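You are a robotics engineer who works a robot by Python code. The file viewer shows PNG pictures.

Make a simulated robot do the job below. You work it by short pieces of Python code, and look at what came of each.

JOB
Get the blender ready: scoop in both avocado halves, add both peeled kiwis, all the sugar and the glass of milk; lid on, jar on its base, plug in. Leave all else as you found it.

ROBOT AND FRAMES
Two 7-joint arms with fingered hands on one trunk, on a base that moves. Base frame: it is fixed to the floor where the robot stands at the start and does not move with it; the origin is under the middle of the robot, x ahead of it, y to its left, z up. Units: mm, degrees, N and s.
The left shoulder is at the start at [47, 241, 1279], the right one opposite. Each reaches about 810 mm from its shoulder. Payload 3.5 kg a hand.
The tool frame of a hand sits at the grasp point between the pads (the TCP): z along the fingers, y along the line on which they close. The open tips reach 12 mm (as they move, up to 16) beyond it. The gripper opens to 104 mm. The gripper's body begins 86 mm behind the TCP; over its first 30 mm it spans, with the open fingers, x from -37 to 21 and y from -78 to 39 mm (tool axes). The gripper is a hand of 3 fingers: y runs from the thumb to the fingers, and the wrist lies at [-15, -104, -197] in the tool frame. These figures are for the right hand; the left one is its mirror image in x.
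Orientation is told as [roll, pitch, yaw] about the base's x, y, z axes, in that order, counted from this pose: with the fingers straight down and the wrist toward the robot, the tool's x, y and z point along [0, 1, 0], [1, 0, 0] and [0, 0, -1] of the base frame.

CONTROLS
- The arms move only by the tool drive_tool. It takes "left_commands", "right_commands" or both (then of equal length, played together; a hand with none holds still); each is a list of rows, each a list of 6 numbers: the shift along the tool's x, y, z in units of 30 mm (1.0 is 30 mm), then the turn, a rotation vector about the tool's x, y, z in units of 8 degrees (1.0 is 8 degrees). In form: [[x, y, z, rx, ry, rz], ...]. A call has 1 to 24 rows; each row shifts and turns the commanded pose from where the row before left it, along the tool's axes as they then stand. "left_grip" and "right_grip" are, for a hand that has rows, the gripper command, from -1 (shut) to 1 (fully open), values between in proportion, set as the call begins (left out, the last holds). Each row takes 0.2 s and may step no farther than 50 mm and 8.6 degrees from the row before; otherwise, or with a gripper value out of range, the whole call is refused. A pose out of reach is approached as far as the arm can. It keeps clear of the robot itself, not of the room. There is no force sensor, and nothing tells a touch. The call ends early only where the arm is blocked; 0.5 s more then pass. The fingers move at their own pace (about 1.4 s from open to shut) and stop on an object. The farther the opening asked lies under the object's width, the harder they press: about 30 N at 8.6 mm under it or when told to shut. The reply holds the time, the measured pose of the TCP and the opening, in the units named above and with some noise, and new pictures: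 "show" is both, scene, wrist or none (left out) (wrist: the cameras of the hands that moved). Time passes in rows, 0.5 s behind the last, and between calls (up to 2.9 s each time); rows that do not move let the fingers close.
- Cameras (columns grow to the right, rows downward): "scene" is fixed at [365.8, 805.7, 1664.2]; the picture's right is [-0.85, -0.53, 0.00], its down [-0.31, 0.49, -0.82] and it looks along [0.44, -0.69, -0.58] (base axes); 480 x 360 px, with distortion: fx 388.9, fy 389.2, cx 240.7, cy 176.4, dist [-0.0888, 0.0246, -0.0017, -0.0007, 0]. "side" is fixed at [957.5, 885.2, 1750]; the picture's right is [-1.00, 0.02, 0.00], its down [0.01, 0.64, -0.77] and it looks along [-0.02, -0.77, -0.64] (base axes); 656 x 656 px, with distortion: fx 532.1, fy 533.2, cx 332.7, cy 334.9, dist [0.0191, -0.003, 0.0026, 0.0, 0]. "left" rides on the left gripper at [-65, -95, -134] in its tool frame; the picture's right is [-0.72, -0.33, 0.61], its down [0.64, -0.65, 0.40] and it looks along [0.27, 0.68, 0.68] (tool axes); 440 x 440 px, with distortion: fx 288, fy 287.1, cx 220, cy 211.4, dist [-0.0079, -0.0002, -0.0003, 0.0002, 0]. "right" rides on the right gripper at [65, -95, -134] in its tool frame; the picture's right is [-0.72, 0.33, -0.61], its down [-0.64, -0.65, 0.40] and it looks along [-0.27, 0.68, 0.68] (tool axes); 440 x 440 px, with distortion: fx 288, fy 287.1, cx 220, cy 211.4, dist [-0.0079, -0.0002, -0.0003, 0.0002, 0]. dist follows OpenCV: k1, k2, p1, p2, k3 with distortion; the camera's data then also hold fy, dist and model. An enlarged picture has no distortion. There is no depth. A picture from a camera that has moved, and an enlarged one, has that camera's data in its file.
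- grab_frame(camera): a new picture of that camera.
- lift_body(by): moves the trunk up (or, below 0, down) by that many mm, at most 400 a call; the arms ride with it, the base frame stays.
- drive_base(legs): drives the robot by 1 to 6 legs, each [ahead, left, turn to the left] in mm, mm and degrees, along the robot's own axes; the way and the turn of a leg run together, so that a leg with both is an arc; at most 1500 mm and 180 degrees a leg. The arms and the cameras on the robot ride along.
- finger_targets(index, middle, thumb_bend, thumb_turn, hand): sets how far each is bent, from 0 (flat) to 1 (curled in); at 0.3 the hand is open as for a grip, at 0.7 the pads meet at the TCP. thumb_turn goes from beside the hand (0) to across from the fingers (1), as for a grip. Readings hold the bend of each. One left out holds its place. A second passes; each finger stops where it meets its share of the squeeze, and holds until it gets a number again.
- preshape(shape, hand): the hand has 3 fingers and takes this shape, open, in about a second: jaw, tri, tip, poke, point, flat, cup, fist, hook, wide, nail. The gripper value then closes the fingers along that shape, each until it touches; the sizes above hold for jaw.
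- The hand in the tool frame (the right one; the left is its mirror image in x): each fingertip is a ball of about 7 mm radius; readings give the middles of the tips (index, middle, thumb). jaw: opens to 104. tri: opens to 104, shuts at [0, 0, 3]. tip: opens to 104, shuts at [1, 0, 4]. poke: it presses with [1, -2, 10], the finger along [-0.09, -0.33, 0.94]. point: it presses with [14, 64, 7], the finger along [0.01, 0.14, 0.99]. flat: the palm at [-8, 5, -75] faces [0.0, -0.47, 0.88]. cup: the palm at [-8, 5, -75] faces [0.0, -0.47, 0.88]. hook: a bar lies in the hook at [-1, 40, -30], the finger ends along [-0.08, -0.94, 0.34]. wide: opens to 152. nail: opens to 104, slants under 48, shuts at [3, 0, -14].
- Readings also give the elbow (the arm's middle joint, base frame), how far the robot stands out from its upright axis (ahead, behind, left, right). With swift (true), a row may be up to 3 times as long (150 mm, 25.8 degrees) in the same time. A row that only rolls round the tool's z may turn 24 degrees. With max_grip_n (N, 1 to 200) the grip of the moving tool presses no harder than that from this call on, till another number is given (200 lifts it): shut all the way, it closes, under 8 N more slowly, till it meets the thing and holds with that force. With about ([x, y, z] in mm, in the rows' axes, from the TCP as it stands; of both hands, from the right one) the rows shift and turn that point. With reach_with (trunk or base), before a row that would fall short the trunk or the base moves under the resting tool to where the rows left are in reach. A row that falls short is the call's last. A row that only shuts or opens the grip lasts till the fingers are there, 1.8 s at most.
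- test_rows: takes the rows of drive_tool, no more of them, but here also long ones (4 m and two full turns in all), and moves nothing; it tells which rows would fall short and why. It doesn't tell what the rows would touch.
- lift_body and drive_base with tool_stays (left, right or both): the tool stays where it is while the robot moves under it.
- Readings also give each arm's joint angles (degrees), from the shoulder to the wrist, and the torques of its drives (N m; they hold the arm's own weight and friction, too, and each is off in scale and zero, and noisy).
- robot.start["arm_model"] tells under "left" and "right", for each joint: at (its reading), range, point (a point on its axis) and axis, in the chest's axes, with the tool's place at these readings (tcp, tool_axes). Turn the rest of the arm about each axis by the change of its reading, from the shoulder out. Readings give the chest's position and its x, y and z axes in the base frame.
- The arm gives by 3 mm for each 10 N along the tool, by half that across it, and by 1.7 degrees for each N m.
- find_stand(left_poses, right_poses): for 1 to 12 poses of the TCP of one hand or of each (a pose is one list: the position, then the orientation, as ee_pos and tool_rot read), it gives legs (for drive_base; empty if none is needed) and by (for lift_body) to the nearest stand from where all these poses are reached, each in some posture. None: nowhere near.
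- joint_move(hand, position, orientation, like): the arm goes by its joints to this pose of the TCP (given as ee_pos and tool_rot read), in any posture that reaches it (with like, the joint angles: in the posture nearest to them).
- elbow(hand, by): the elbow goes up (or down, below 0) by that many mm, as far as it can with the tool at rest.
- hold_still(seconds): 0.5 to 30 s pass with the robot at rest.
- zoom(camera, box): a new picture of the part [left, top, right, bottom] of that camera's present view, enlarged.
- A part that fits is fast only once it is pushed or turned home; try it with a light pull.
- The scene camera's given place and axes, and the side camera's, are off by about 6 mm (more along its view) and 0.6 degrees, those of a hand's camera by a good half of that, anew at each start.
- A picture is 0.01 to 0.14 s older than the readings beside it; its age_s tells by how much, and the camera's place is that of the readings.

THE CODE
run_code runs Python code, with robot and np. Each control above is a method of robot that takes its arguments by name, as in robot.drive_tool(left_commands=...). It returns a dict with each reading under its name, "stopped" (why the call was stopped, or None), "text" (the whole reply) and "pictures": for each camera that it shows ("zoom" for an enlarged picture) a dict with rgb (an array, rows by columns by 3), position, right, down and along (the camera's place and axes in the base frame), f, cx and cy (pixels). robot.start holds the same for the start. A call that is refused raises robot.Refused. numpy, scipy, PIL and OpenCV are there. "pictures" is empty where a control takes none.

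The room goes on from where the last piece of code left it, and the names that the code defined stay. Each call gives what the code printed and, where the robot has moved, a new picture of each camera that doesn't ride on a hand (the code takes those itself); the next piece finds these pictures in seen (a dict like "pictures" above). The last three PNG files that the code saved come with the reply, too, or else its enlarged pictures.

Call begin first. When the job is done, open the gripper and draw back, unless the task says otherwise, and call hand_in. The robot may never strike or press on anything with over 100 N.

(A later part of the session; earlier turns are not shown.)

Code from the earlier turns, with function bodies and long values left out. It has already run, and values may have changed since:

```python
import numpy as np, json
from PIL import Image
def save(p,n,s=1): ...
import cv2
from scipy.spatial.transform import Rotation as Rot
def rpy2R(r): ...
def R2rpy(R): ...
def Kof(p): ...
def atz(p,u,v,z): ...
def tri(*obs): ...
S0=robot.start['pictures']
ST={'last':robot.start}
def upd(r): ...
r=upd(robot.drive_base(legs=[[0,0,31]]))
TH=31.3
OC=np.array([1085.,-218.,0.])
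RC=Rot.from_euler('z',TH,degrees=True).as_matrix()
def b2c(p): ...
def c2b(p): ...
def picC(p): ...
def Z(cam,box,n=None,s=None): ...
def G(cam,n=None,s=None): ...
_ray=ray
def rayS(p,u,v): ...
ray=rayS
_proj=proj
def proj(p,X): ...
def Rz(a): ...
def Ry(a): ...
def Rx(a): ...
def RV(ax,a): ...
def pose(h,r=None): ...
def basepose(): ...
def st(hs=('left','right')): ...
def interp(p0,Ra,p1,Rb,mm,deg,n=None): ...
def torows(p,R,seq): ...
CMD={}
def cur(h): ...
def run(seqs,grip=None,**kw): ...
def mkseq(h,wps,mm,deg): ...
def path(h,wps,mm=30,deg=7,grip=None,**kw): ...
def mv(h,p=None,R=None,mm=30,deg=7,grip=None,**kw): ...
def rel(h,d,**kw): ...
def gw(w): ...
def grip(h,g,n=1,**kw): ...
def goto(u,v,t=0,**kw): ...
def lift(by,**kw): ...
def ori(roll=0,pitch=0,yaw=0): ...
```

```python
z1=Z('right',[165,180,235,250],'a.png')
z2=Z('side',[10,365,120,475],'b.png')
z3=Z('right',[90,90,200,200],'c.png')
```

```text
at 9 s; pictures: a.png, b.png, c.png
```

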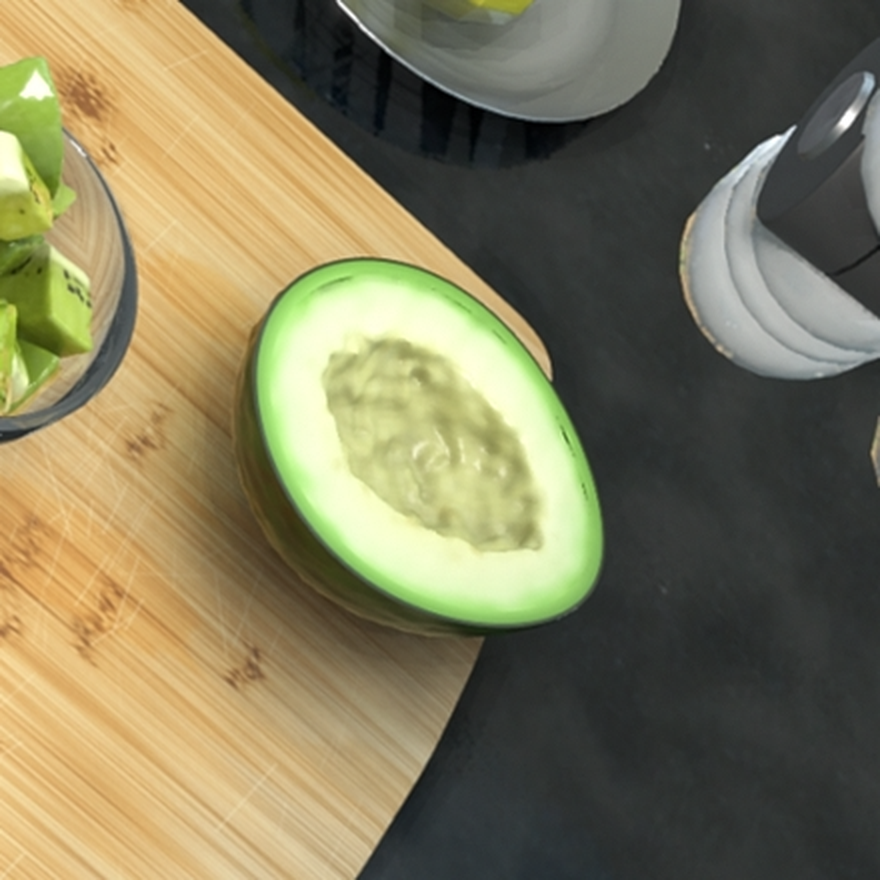

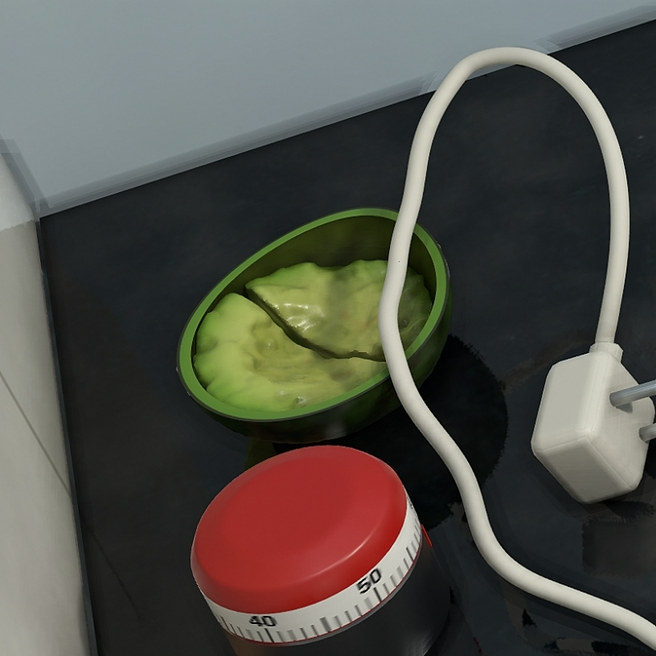

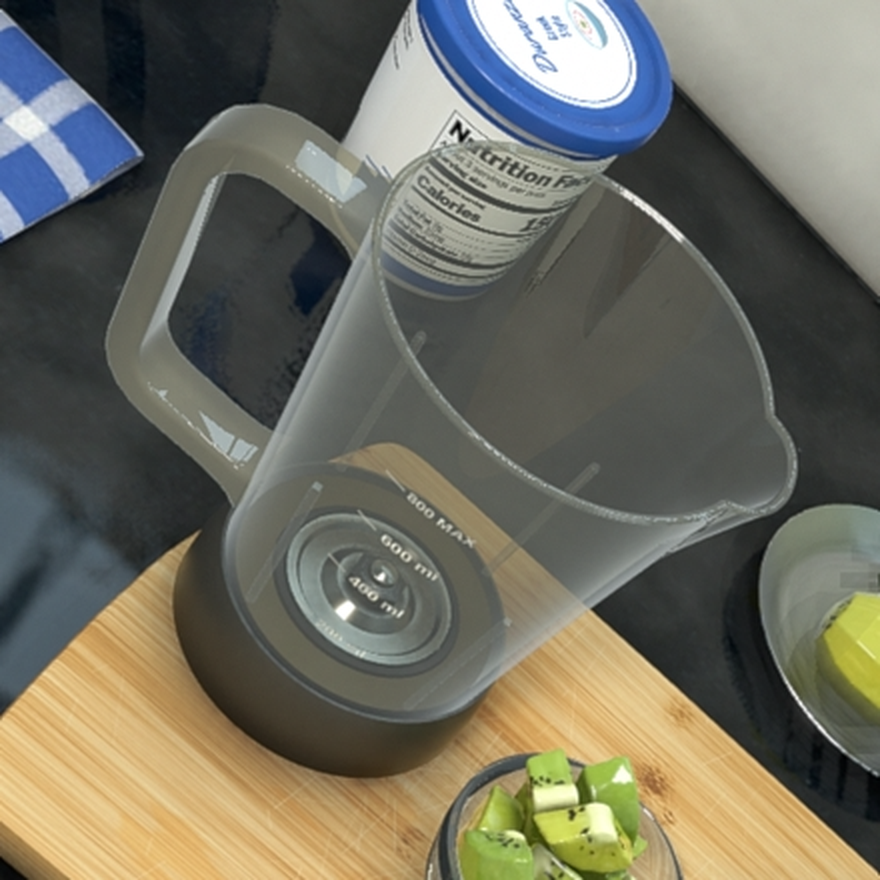

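```python
AM=robot.start['arm_model']
def fk(h,q,full=False):
    m=AM[h]; R=np.eye(3); t=np.zeros(3); pts=[]; axs=[]
    for i in range(7):
        a=np.array(m['axis'][i],float); a/=np.linalg.norm(a); p=np.array(m['point'][i],float)
        pts.append(R@p+t); axs.append(R@a)
        Ri=Rot.from_rotvec(a*np.radians(q[i]-m['at'][i])).as_matrix()
        t=R@(p-Ri@p)+t; R=R@Ri
    P=R@np.array(m['tcp'])+t; T=R@Rot.from_matrix(np.array(m['tool_axes']).T).as_matrix()
    return (P,T,np.array(pts),np.array(axs)) if full else (P,T)
def chest(r=None):
    r=r or ST['last']; return b2c(r['chest position']), RC.T@np.array(r['chest axes']).T
for h in('left','right'):
    c,Rc=chest(); P,T=fk(h,ST['last'][h+'_joint angles']); print(c+Rc@P-pose(h)[0], R2rpy(Rc@T))
def ik(h,p,R,q0,ch=None,it=60,margin=3):
    c,Rc=ch or chest(); p=Rc.T@(np.array(p,float)-c); R=Rc.T@R
    rg=np.array(AM[h]['range']); lo,hi=rg[:,0]+margin,rg[:,1]-margin; q=np.clip(np.array(q0,float),lo,hi)
    for k in range(it):
        P,T,pts,axs=fk(h,q,True)
        e=np.r_[(p-P)/300,Rot.from_matrix(R@T.T).as_rotvec()]
        if np.linalg.norm(e)<1e-3: break
        J=np.r_[np.cross(axs,P-pts).T/300,axs.T]; W=np.ones(7)
        for _ in range(3):
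            Jw=J*W; dq=W*(Jw.T@np.linalg.solve(Jw@Jw.T+1e-3*np.eye(6),e)); dq=np.degrees(dq)
            bl=((q<=lo+1e-6)&(dq<0))|((q>=hi-1e-6)&(dq>0))
            if not bl.any(): break
            W[bl]=0
        m=np.abs(dq).max()
        if m>20: dq*=20/m
        q=np.clip(q+dq,lo,hi)
    P,T,pts,axs=fk(h,q,True)
    return q,np.linalg.norm(p-P),np.degrees(np.linalg.norm(Rot.from_matrix(R@T.T).as_rotvec())),(c+pts@Rc.T)
def test(h,wps):
    p,R=cur(h); rows=torows(p,R,[(np.array(a,float),b) for a,b in wps])
    r=robot.test_rows(**{h+'_commands':rows}); print(r['text']); return r
goto(-430,1250,0); st()
test('right',[([200,1050,1330],ori(0,25,0))])
test('left',[([200,1500,1330],ori(0,25,0))])
```

```text
[-1.2 -0.3 -0.7] [ 0.   0.  -0.2]
[ 0.6 -1.   0.1] [-0.   0.1 -0.2]
t 11.2 base [-433.2 1249.9   -0.4] chest [-431.1 1249.1 1529. ] trunk [-623.0, 131.0]
left [  77.4 1504.5 1346.7] rpy [-0.1  0.  -0.3] w 103.8 jaw q [ 51.2  41.3 -33.3 108.7  42.1 -95.4  37.3] elb [-210.1 1674.4 1396.5]
right [   9.3 1085.  1392.6] rpy [ 0.   0.  -0.2] w 103.6 jaw q [  84.4   44.7  -70.8  122.5 -121.4   94.7 -108.7] elb [-181.   813.4 1518.8]
right hand would fall short: row 1 (row 1: the arm is stretched; short by 15.0 mm and 2.0 degrees; no clear posture reaches the last pose from here; it does with the base 100.0 mm ahead and 0.0 to the left; it does with the tool turned by [27.0, -8.0, -9.0] degrees about the base axes; with reach_with the robot looks for a place from which the rows are in reach)
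right fingertips at the last pose, as now bent (base frame): [[753.0, 816.0, 1301.0], [762.0, 801.0, 1300.0], [666.0, 756.0, 1352.0]]
left hand would fall short: row 1 (row 1: the arm is stretched; short by 11.0 mm and 2.0 degrees; no clear posture reaches the last pose from here; it does with the base 100.0 mm ahead and 0.0 to the left; it does with the tool turned by [27.0, -8.0, -9.0] degrees about the base axes; with reach_with the robot looks for a place from which the rows are in reach)
left fingertips at the last pose, as now bent (base frame): [[524.0, 1191.0, 1302.0], [516.0, 1206.0, 1300.0], [431.0, 1141.0, 1352.0]]
at 11 s; pictures: scene, side
```

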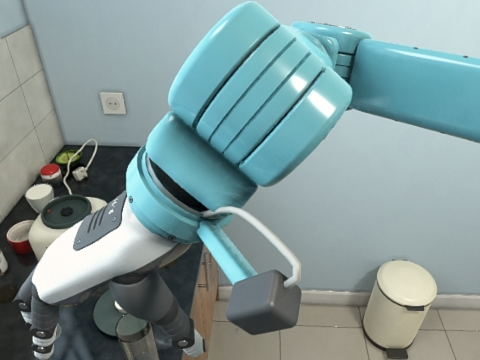

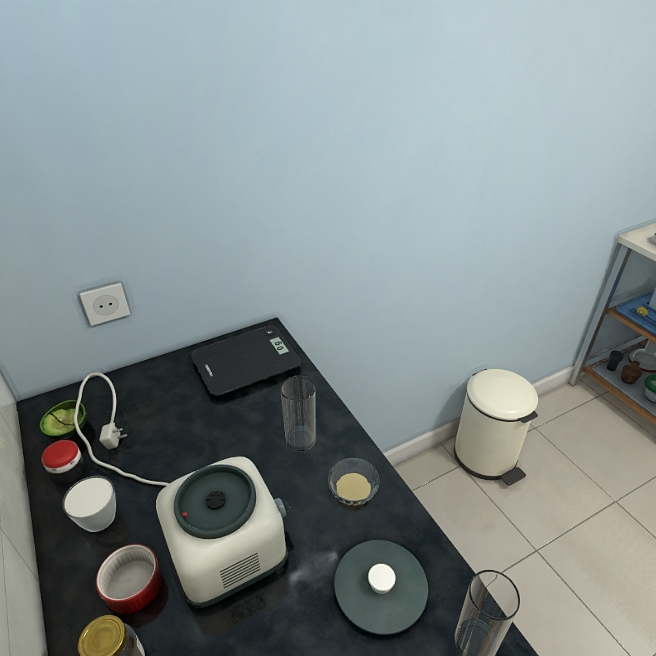

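```python
run({'right':mkseq('right',[([150,1000,1350],ori(0,20,0))],30,7),'left':mkseq('left',[([150,1550,1350],ori(0,20,0))],30,7)})
st()
pl=G('left','l.png'); pr=G('right','r.png')
```

```text
t 13.0 base [-433.1 1249.9   -0.4] chest [-429.9 1249.4 1529.7] trunk [-623.0, 131.0]
left [ 151.1 1551.3 1349.8] rpy [ 0.4 20.   0.1] w 103.8 jaw q [ 73.6  27.3 -39.5  57.4  46.8 -98.1  13.6] elb [-138.8 1609.  1472.6]
right [ 151.5  997.6 1350. ] rpy [ 0.1 20.4  0. ] w 103.6 jaw q [  86.7   29.1  -72.8   57.9 -108.4   86.5 -153.5] elb [-134.5  888.5 1520.3]
at 13 s; pictures: scene, side, l.png, r.png
```

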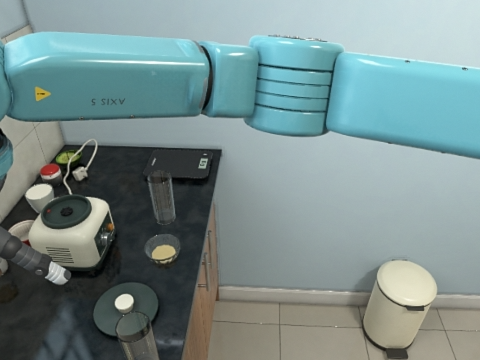

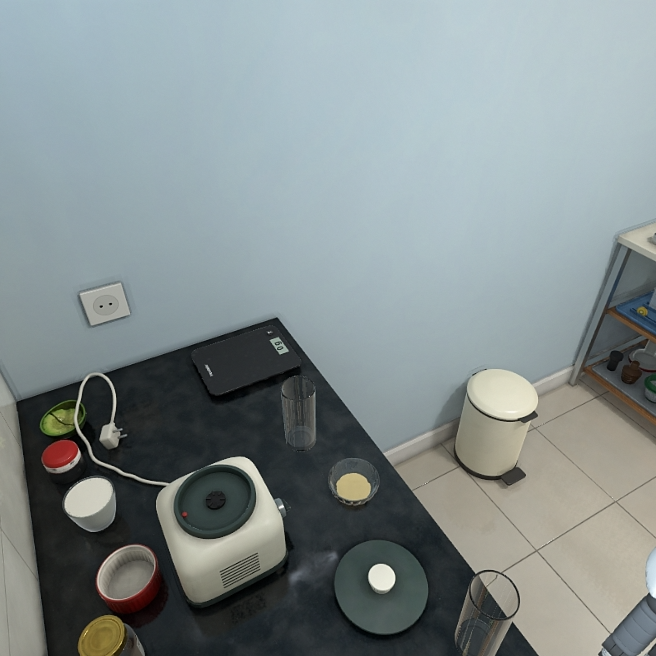

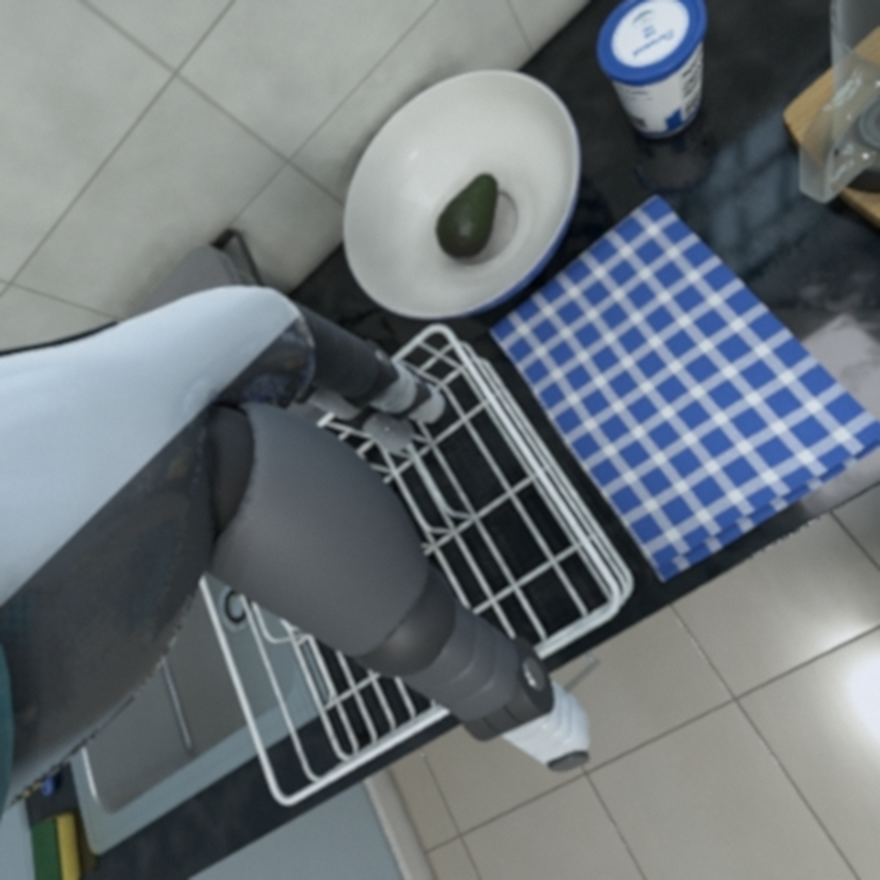

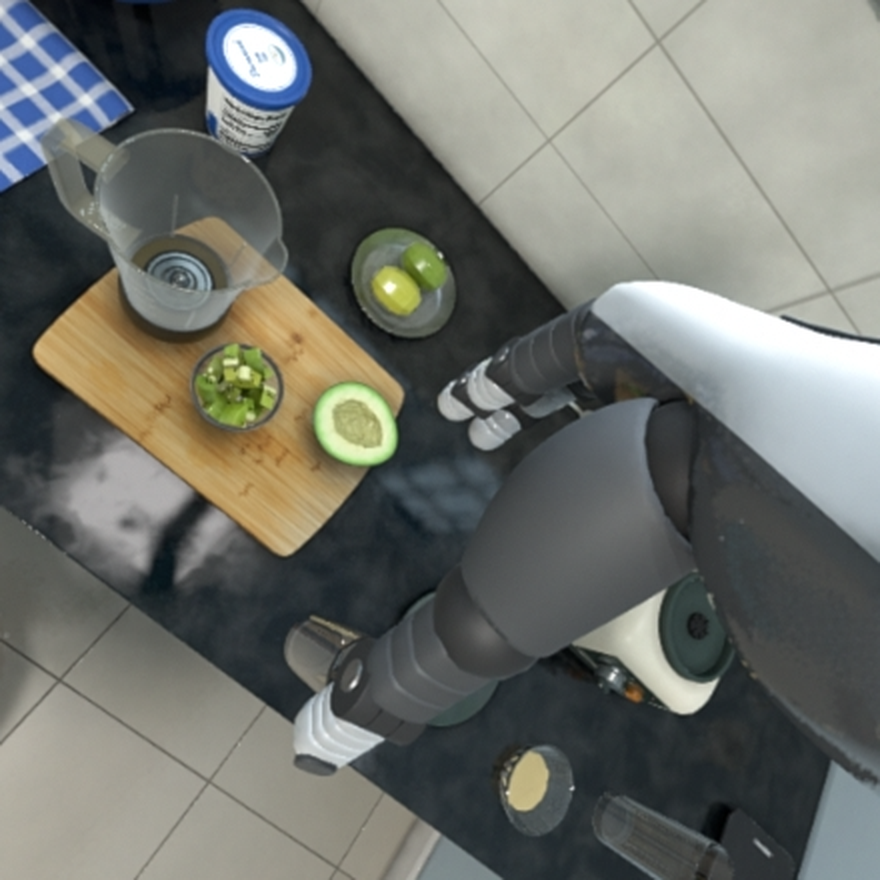

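```python
PR1=pr; PL1=pl
z1=Z('right',[148,182,208,242],'a.png'); ZA1=z1
mv('left',[120,1750,1380],ori(0,0,65)); st()
pl=G('left','l.png')
mv('right',[200,960,1120],ori(0,-15,10)); st()
pr=G('right','r.png')
```

```text
t 15.5 base [-433.1 1249.9   -0.4] chest [-430.4 1249.1 1528.1] trunk [-623.0, 131.0]
left [ 120.4 1751.8 1379.1] rpy [ 0.  -0.4 64.8] w 103.8 jaw q [  67.2   44.9  -36.4   71.5   22.5 -103.9   62.8] elb [-192.  1690.6 1459.4]
right [ 152.   997.6 1349.9] rpy [-0.2 20.1 -0.1] w 103.6 jaw q [  86.8   29.1  -72.8   58.2 -108.6   86.6 -153.3] elb [-132.4  881.3 1520.8]
t 17.5 base [-433.  1249.9   -0.4] chest [-430.3 1249.3 1528.1] trunk [-623.0, 131.0]
left [ 120.6 1751.6 1378.8] rpy [ 0.1 -0.3 64.8] w 103.8 jaw q [  67.2   44.8  -36.4   71.5   22.5 -103.9   62.7] elb [-188.3 1688.  1459.9]
right [ 201.2  959.4 1118.1] rpy [ -0.1 -14.7  10.1] w 103.8 jaw q [  55.7   36.7  -75.5   58.5 -135.9   20.9 -148.6] elb [-196.5  850.1 1387.7]
at 17 s; pictures: scene, side, a.png, l.png, r.png
```

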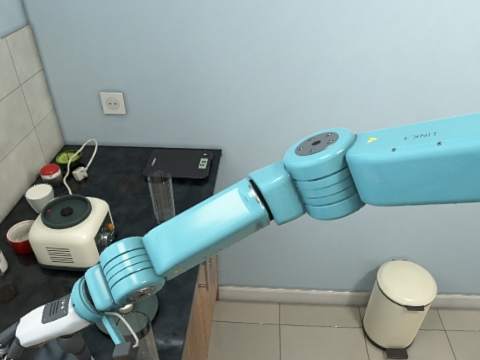

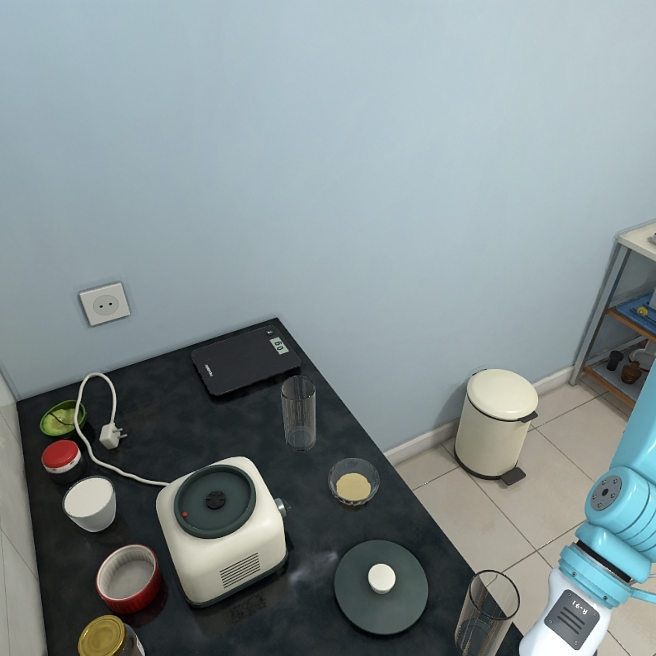

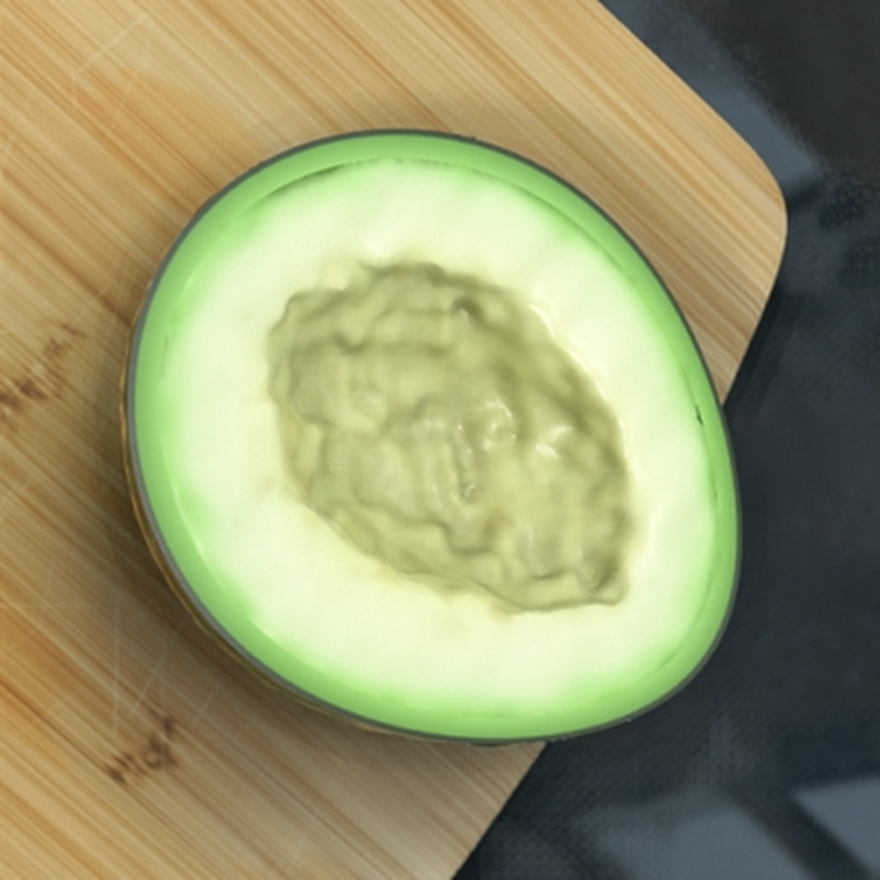

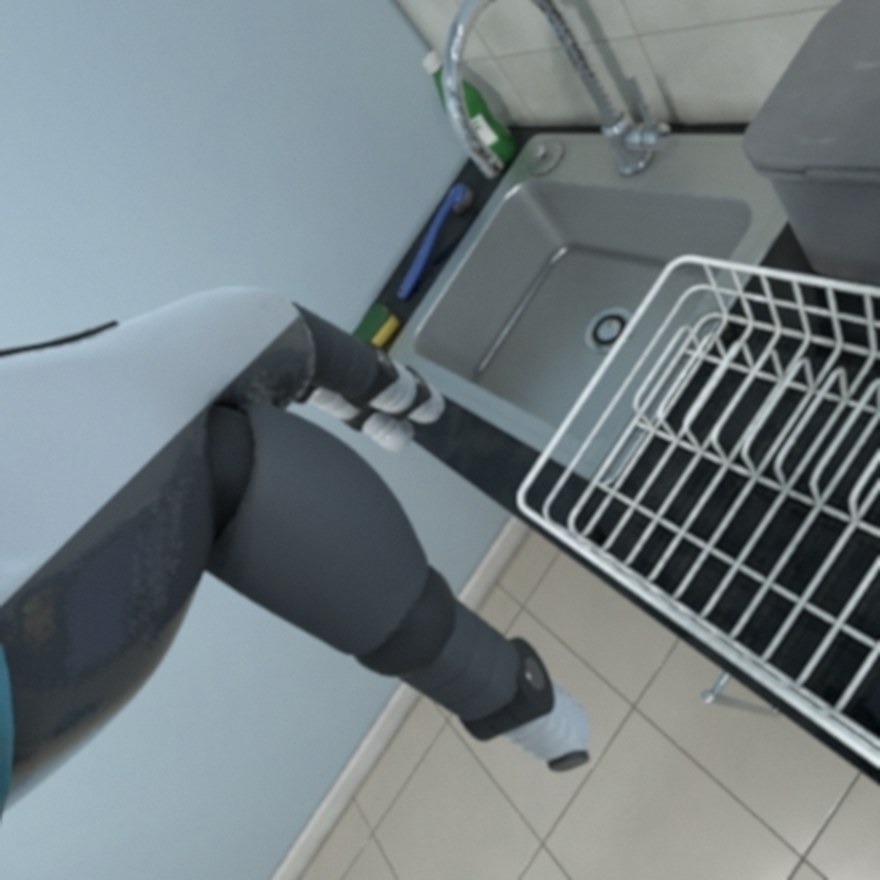

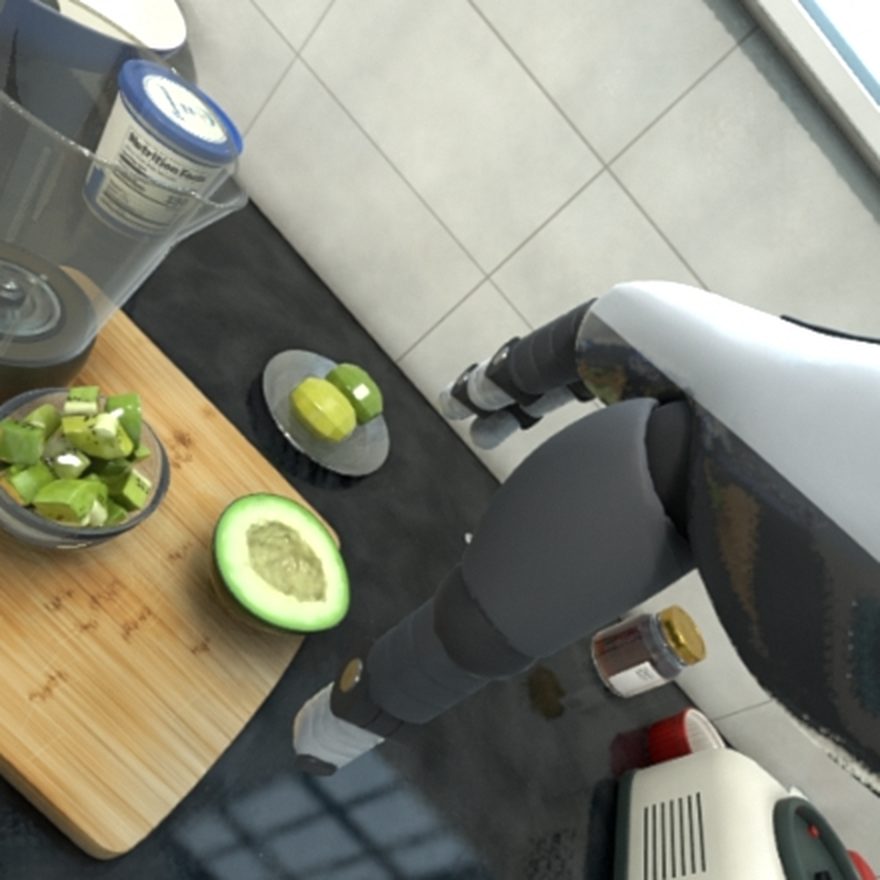

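```python
PR2=pr
ZA2=Z('right',[95,235,185,325],'a.png')
ZK2=Z('right',[120,165,205,250],'b.png')
mv('right',[200,960,1300],ori(0,0,0)); 
mv('left',[80,1520,1350],ori(0,0,0)); st()
```

```text
t 21.5 base [-433.  1249.9   -0.4] chest [-429.9 1247.8 1531.9] trunk [-623.0, 131.0]
left [  82.1 1520.5 1348. ] rpy [ 0.5  0.  -0. ] w 103.8 jaw q [ 52.7  45.1 -35.9 107.8  44.8 -92.3  37.6] elb [-216.1 1688.3 1412. ]
right [ 201.8  960.2 1299.9] rpy [0.  0.  0.3] w 103.8 jaw q [  75.7   38.   -70.4   67.9 -122.4   62.4 -149.6] elb [-163.   842.5 1477.3]
at 22 s; pictures: scene, side, a.png, b.png
```

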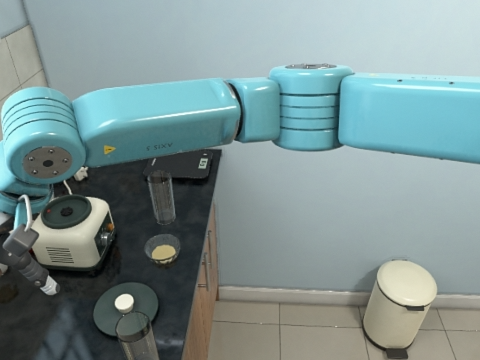

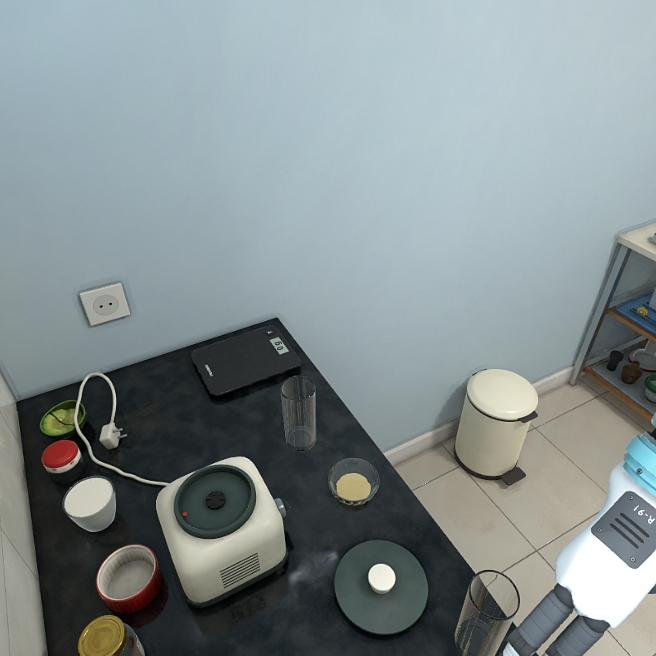

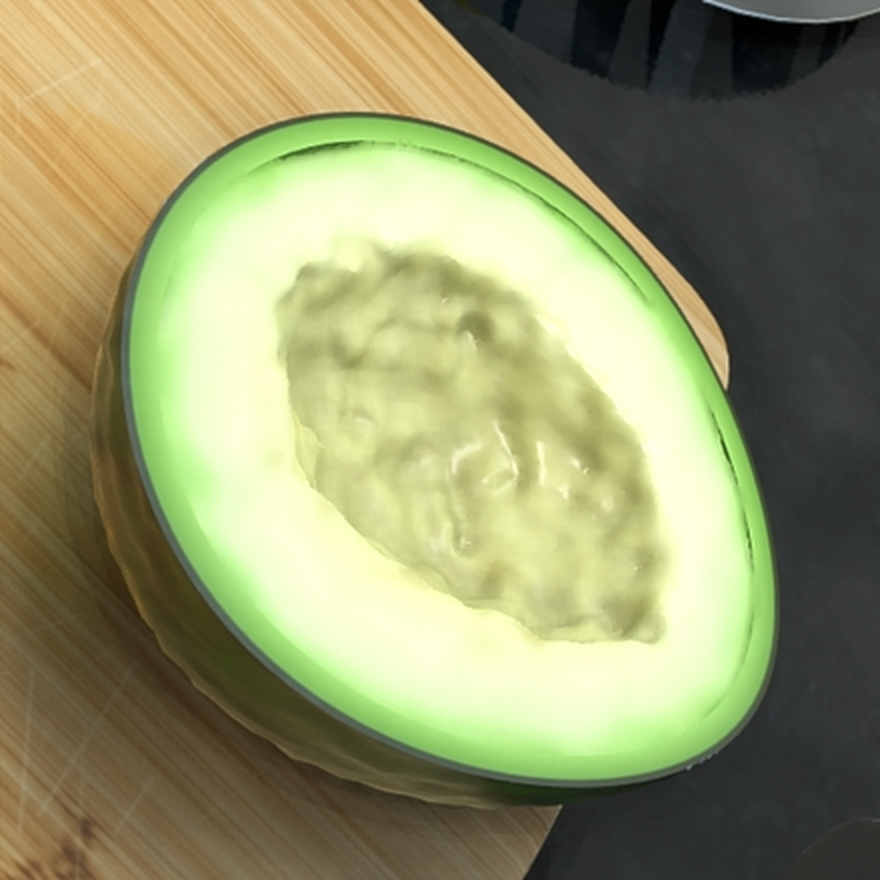

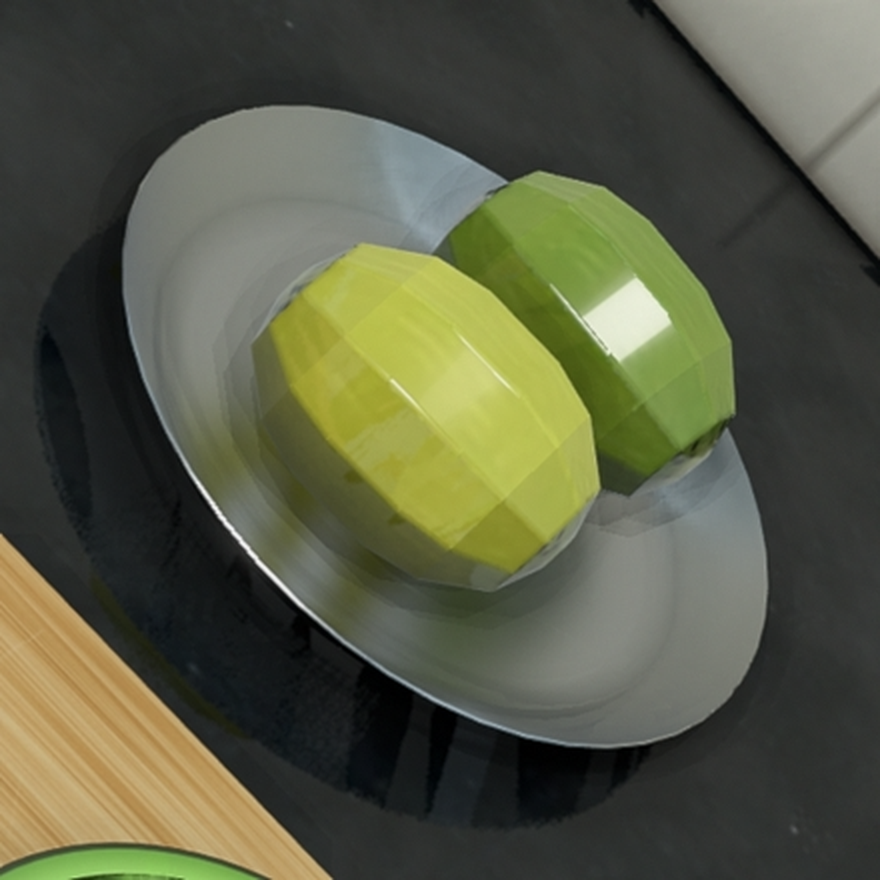

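```python
mv('right',[100,1020,1330],ori(0,10,0))
goto(-400,680,0); st()
mv('right',[230,330,1300],ori(0,0,-25)); 
mv('left',[220,900,1300],ori(0,10,10)); st()
PR3=G('right','r.png'); PL3=G('left','l.png')
```

```text
t 26.8 base [-400.4  675.3   -0.2] chest [-395.9  677.7 1532.9] trunk [-627.0, 128.0]
left [ 114.9  950.9 1347.8] rpy [ 0.3 -0.   0.2] w 103.8 jaw q [ 52.7  45.1 -35.8 107.7  44.9 -92.3  37.7] elb [-186.9 1117.1 1415.7]
right [ 137.6  449.9 1328.5] rpy [-0.3 10.  -0.1] w 103.8 jaw q [  78.4   42.1  -71.1   91.7 -118.4   82.7 -133.4] elb [-141.3  254.  1491.4]
t 30.0 base [-400.4  675.3   -0.2] chest [-397.   677.1 1532.5] trunk [-627.0, 128.0]
left [ 219.8  899.2 1299.3] rpy [ 0.3 10.  10.2] w 103.7 jaw q [ 67.3  20.1 -44.7  62.1  35.7 -87.   34.5] elb [-101.4  999.9 1439.1]
right [ 228.8  329.9 1298.8] rpy [ -0.3   0.1 -24.9] w 103.8 jaw q [  76.9   40.   -72.8   68.2 -132.3   71.6 -125.1] elb [-133.1  262.  1484.9]
at 30 s; pictures: scene, side, r.png, l.png
```

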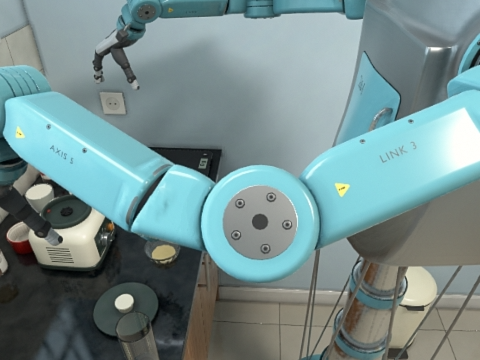

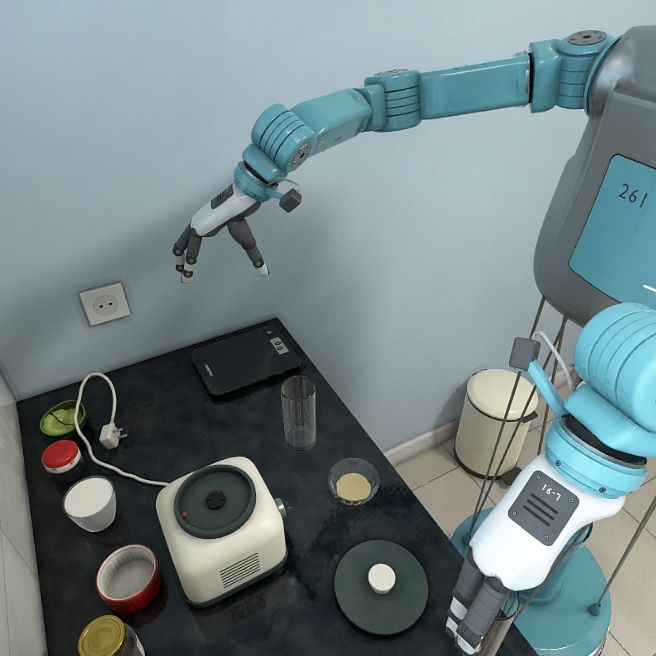

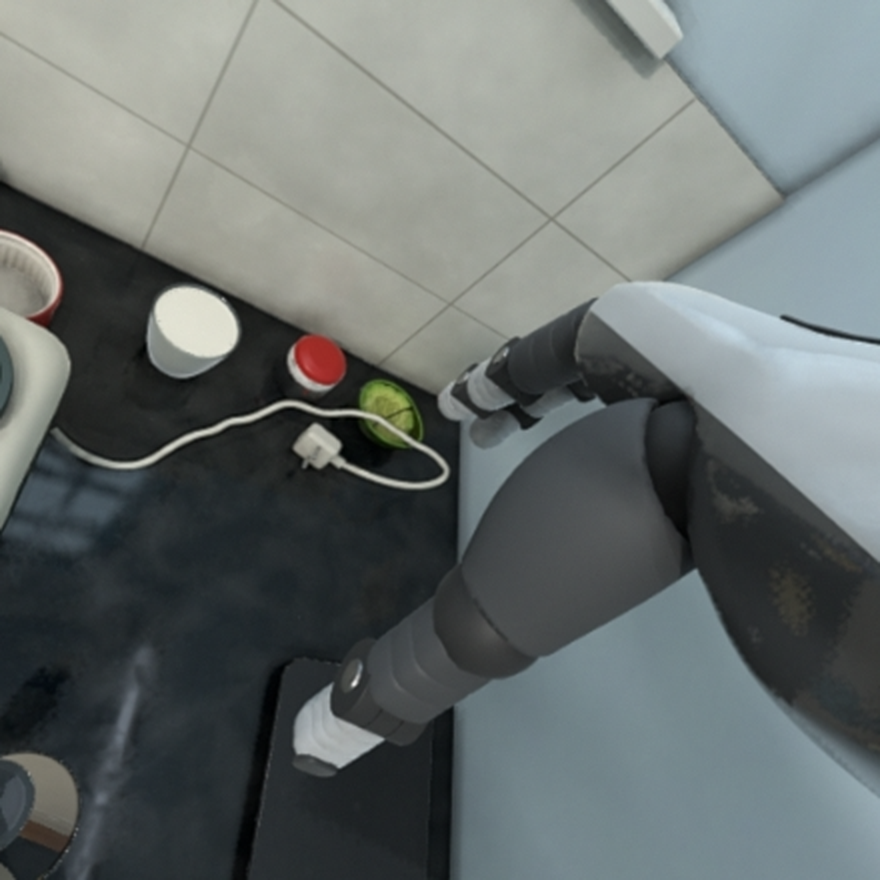

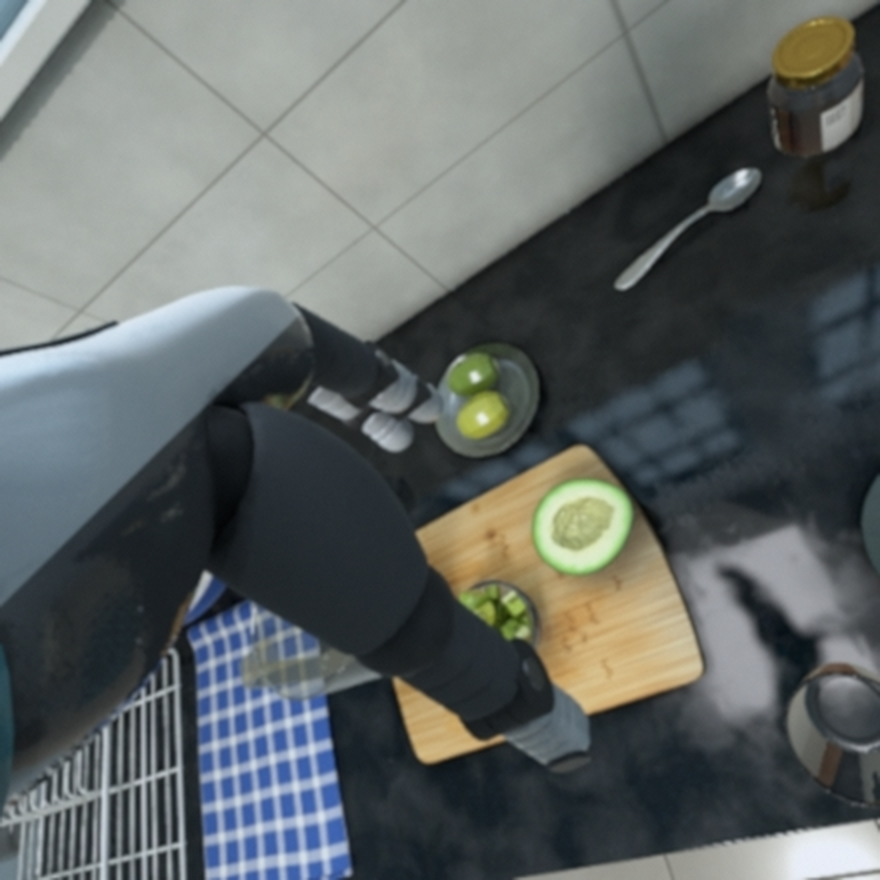

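```python
ZC3=Z('right',[135,160,235,260],'a.png')
ZS3=Z('left',[295,65,395,165],'b.png')
ZA3=Z('right',[170,180,222,232],'c.png')
```

```text
at 30 s; pictures: a.png, b.png, c.png
```

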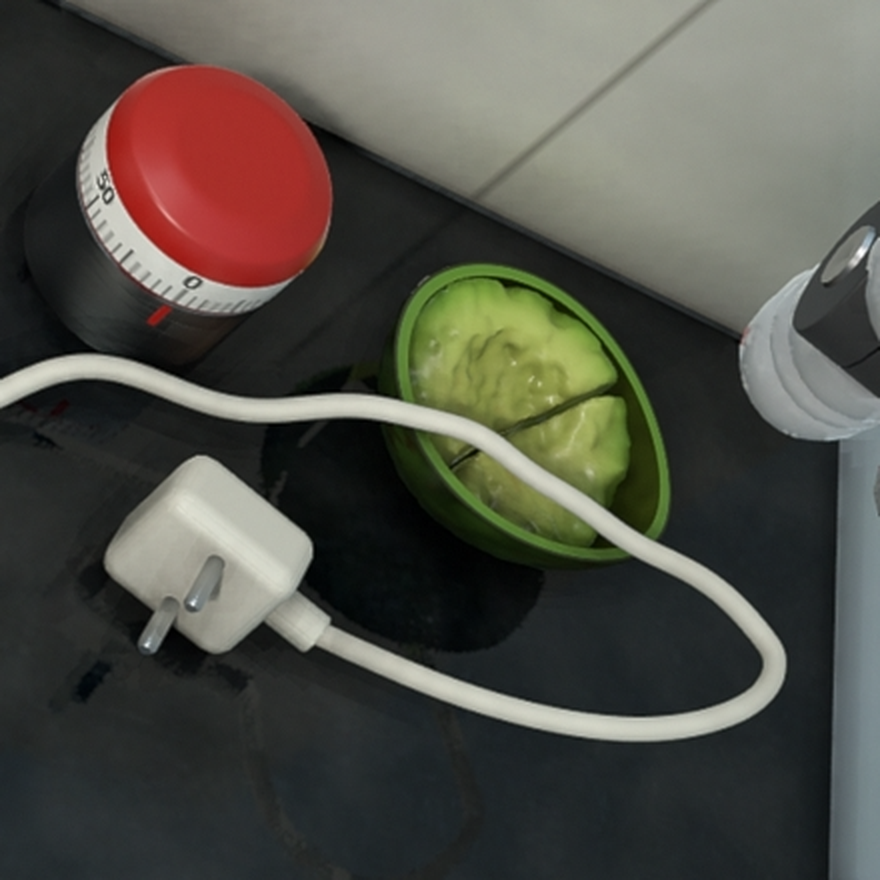

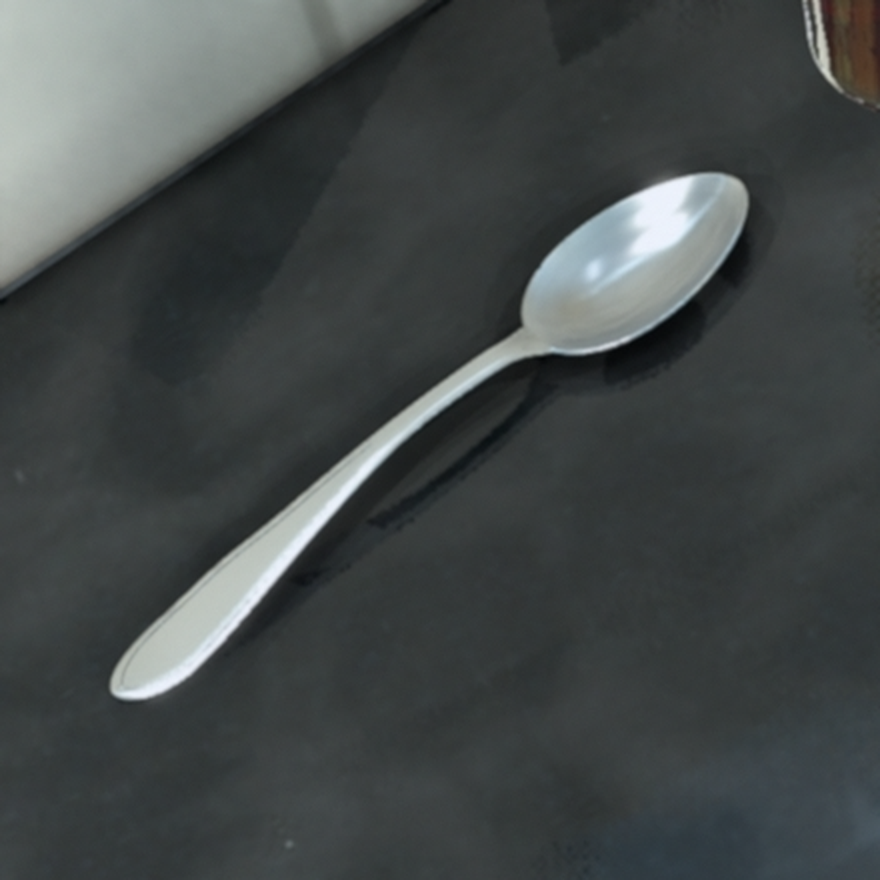

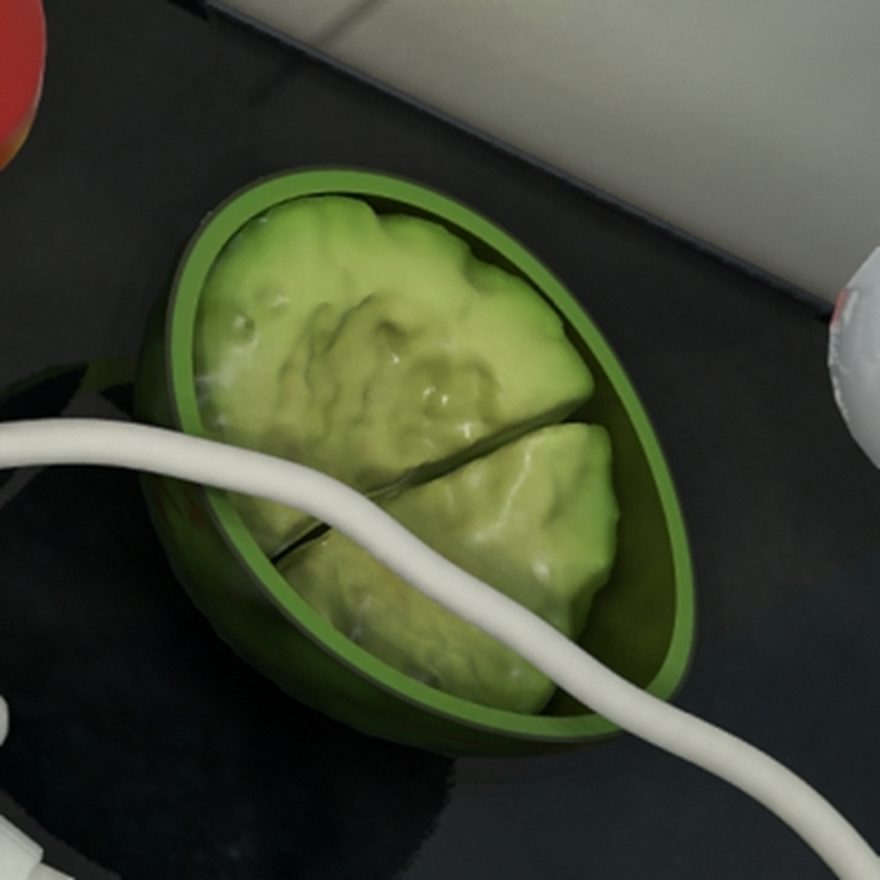

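```python
ps=[G('right') for i in range(6)]
for p in ps: print(p['position'],np.round(p['along'],4).tolist())
SD=G('side'); SC=picC(S0['scene'])
ZSD=Z('side',[10,365,140,495],'a.png')
ZSO=Z('side',[50,250,160,360],'b.png')
ZB=Z('side',[150,440,300,590],'c.png')
```

```text
[ 168.5  429.1 1433.9] [0.5042, -0.5348, -0.6781]
[ 168.5  429.1 1433.9] [0.5042, -0.5348, -0.6781]
[ 168.5  429.1 1433.9] [0.5042, -0.5348, -0.6781]
[ 168.5  429.1 1433.9] [0.5042, -0.5348, -0.6781]
[ 168.5  429.1 1433.9] [0.5042, -0.5348, -0.6781]
[ 168.5  429.1 1433.9] [0.5042, -0.5348, -0.6781]
at 30 s; pictures: a.png, b.png, c.png
```

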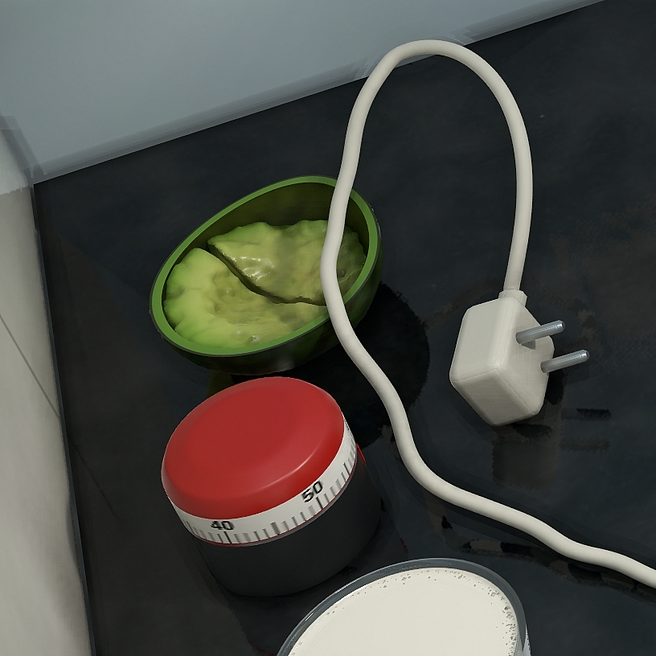

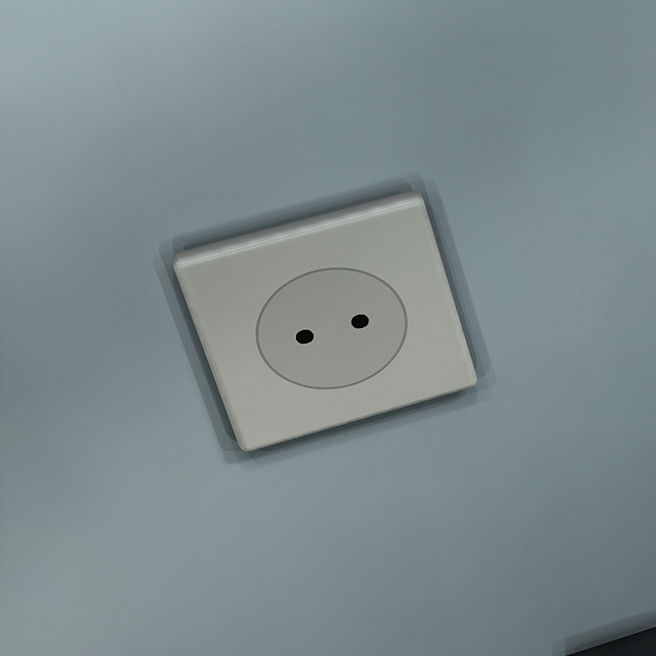

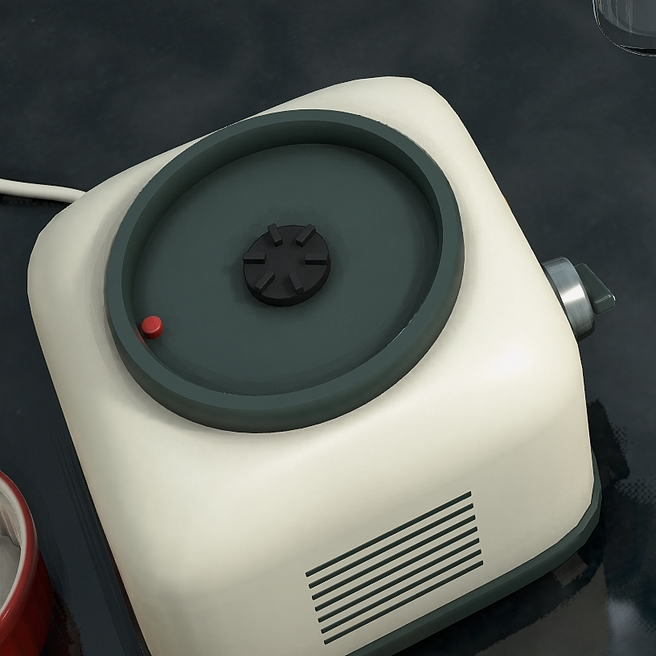

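```python
NOM={}
for h in('left','right'):
    p=G(h); P,R=pose(h); print(h,R.T@(p['position']-P), np.round(R.T@p['along'],4).tolist())
    NOM[h]=(R.T@(p['position']-P), R.T@np.array([p['right'],p['down'],p['along']]).T)
def blob(p,mask,near):
    n,lab,stt,cen=cv2.connectedComponentsWithStats(mask.astype('uint8'))
    c=[(np.linalg.norm(cen[i]-near),i) for i in range(1,n) if stt[i,4]>15]
    if not c: return None
    i=min(c)[1]; return cen[i],stt[i,4]
def zat(cam,X,half,n=None,s=None,base=None):
    p=base or G(cam,s=1); u,v=_proj(p,X); W=p['rgb'].shape[1]; H=p['rgb'].shape[0]
    if not(0<u<W and 0<v<H): print('out of view',u,v); return None
    u=np.clip(u,half,W-half); v=np.clip(v,half,H-half)
    return Z(cam,[u-half,v-half,u+half,v+half],n,s)
def redpin(cam,X):
    z=zat(cam,X,38,s=1)
    if z is None: return None
    a=z['rgb'].astype(float); m=(a[...,0]>1.7*a[...,1])&(a[...,0]>60)
    b=blob(z,m,_proj(z,X))
    return None if b is None else (z,b[0][0],b[0][1],b[1])
RP=atz(ZB,152,327,1025); print(RP)
def lookpose(h,X,dist,R,px=None):
    # tool position so that X is seen at pixel px from distance dist
    px=px or ((140,130) if h=='right' else (300,130))
    t,Rc=NOM[h]; d=Rc@np.array([(px[0]-220)/288,(px[1]-211.4)/288,1]); d/=np.linalg.norm(d)
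    return np.array(X)-R@(t+d*dist)
views=[(ori(0,0,0),380,(140,130)),(ori(0,20,-20),400,(60,200)),(ori(0,10,30),380,(300,60)),(ori(-20,10,10),400,(100,330)),(ori(20,0,-30),380,(160,60)),(ori(0,30,0),380,(220,50)),(ori(0,-10,-40),420,(80,260))]
for R,d,px in views:
    P=lookpose('right',RP,d,R,px); q,e,ea,pts=ik('right',P,R,ST['last']['right_joint angles']); print(P,round(e,1),round(ea,1),q)
```

```text
left [ -64.7  -94.9 -134.4] [0.2696, 0.6831, 0.6788]
right [  63.9  -96.7 -135.3] [-0.2692, 0.6836, 0.6783]
[ 410.3  505.5 1025. ]
[ 232.1  402.3 1149.1] 0.1 0.0 [  64.2   31.1  -77.1   55.4 -128.2   43.9 -145.7]
[ 361.1  397.4 1257.4] 124.2 4.2 [  80.6   16.2  -78.7   28.2 -115.1   69.8 -146.3]
[ 185.9  352.5 1033.3] 76.8 17.7 [  81.3   33.2 -137.1   52.5  -86.3   12.1 -169. ]
[ 431.8  609.8 1245.8] 185.4 4.3 [  79.9   -2.2  -95.7   28.2 -123.4   57.9 -154.6]
[ 145.1  487.5 1035.9] 0.1 0.0 [  69.1   25.8 -122.9   71.6 -161.    40.5  -40.2]
[ 199.8  412.2 1163.1] 16.6 2.5 [  77.    14.9  -95.    24.2  -90.    65.8 -169. ]
[ 297.7  529.8 1265.9] 9.7 0.4 [  80.3  -13.3  -82.9    7.2 -146.6   62.9 -104.5]
at 30 s; pictures: none, as the robot has not moved
```

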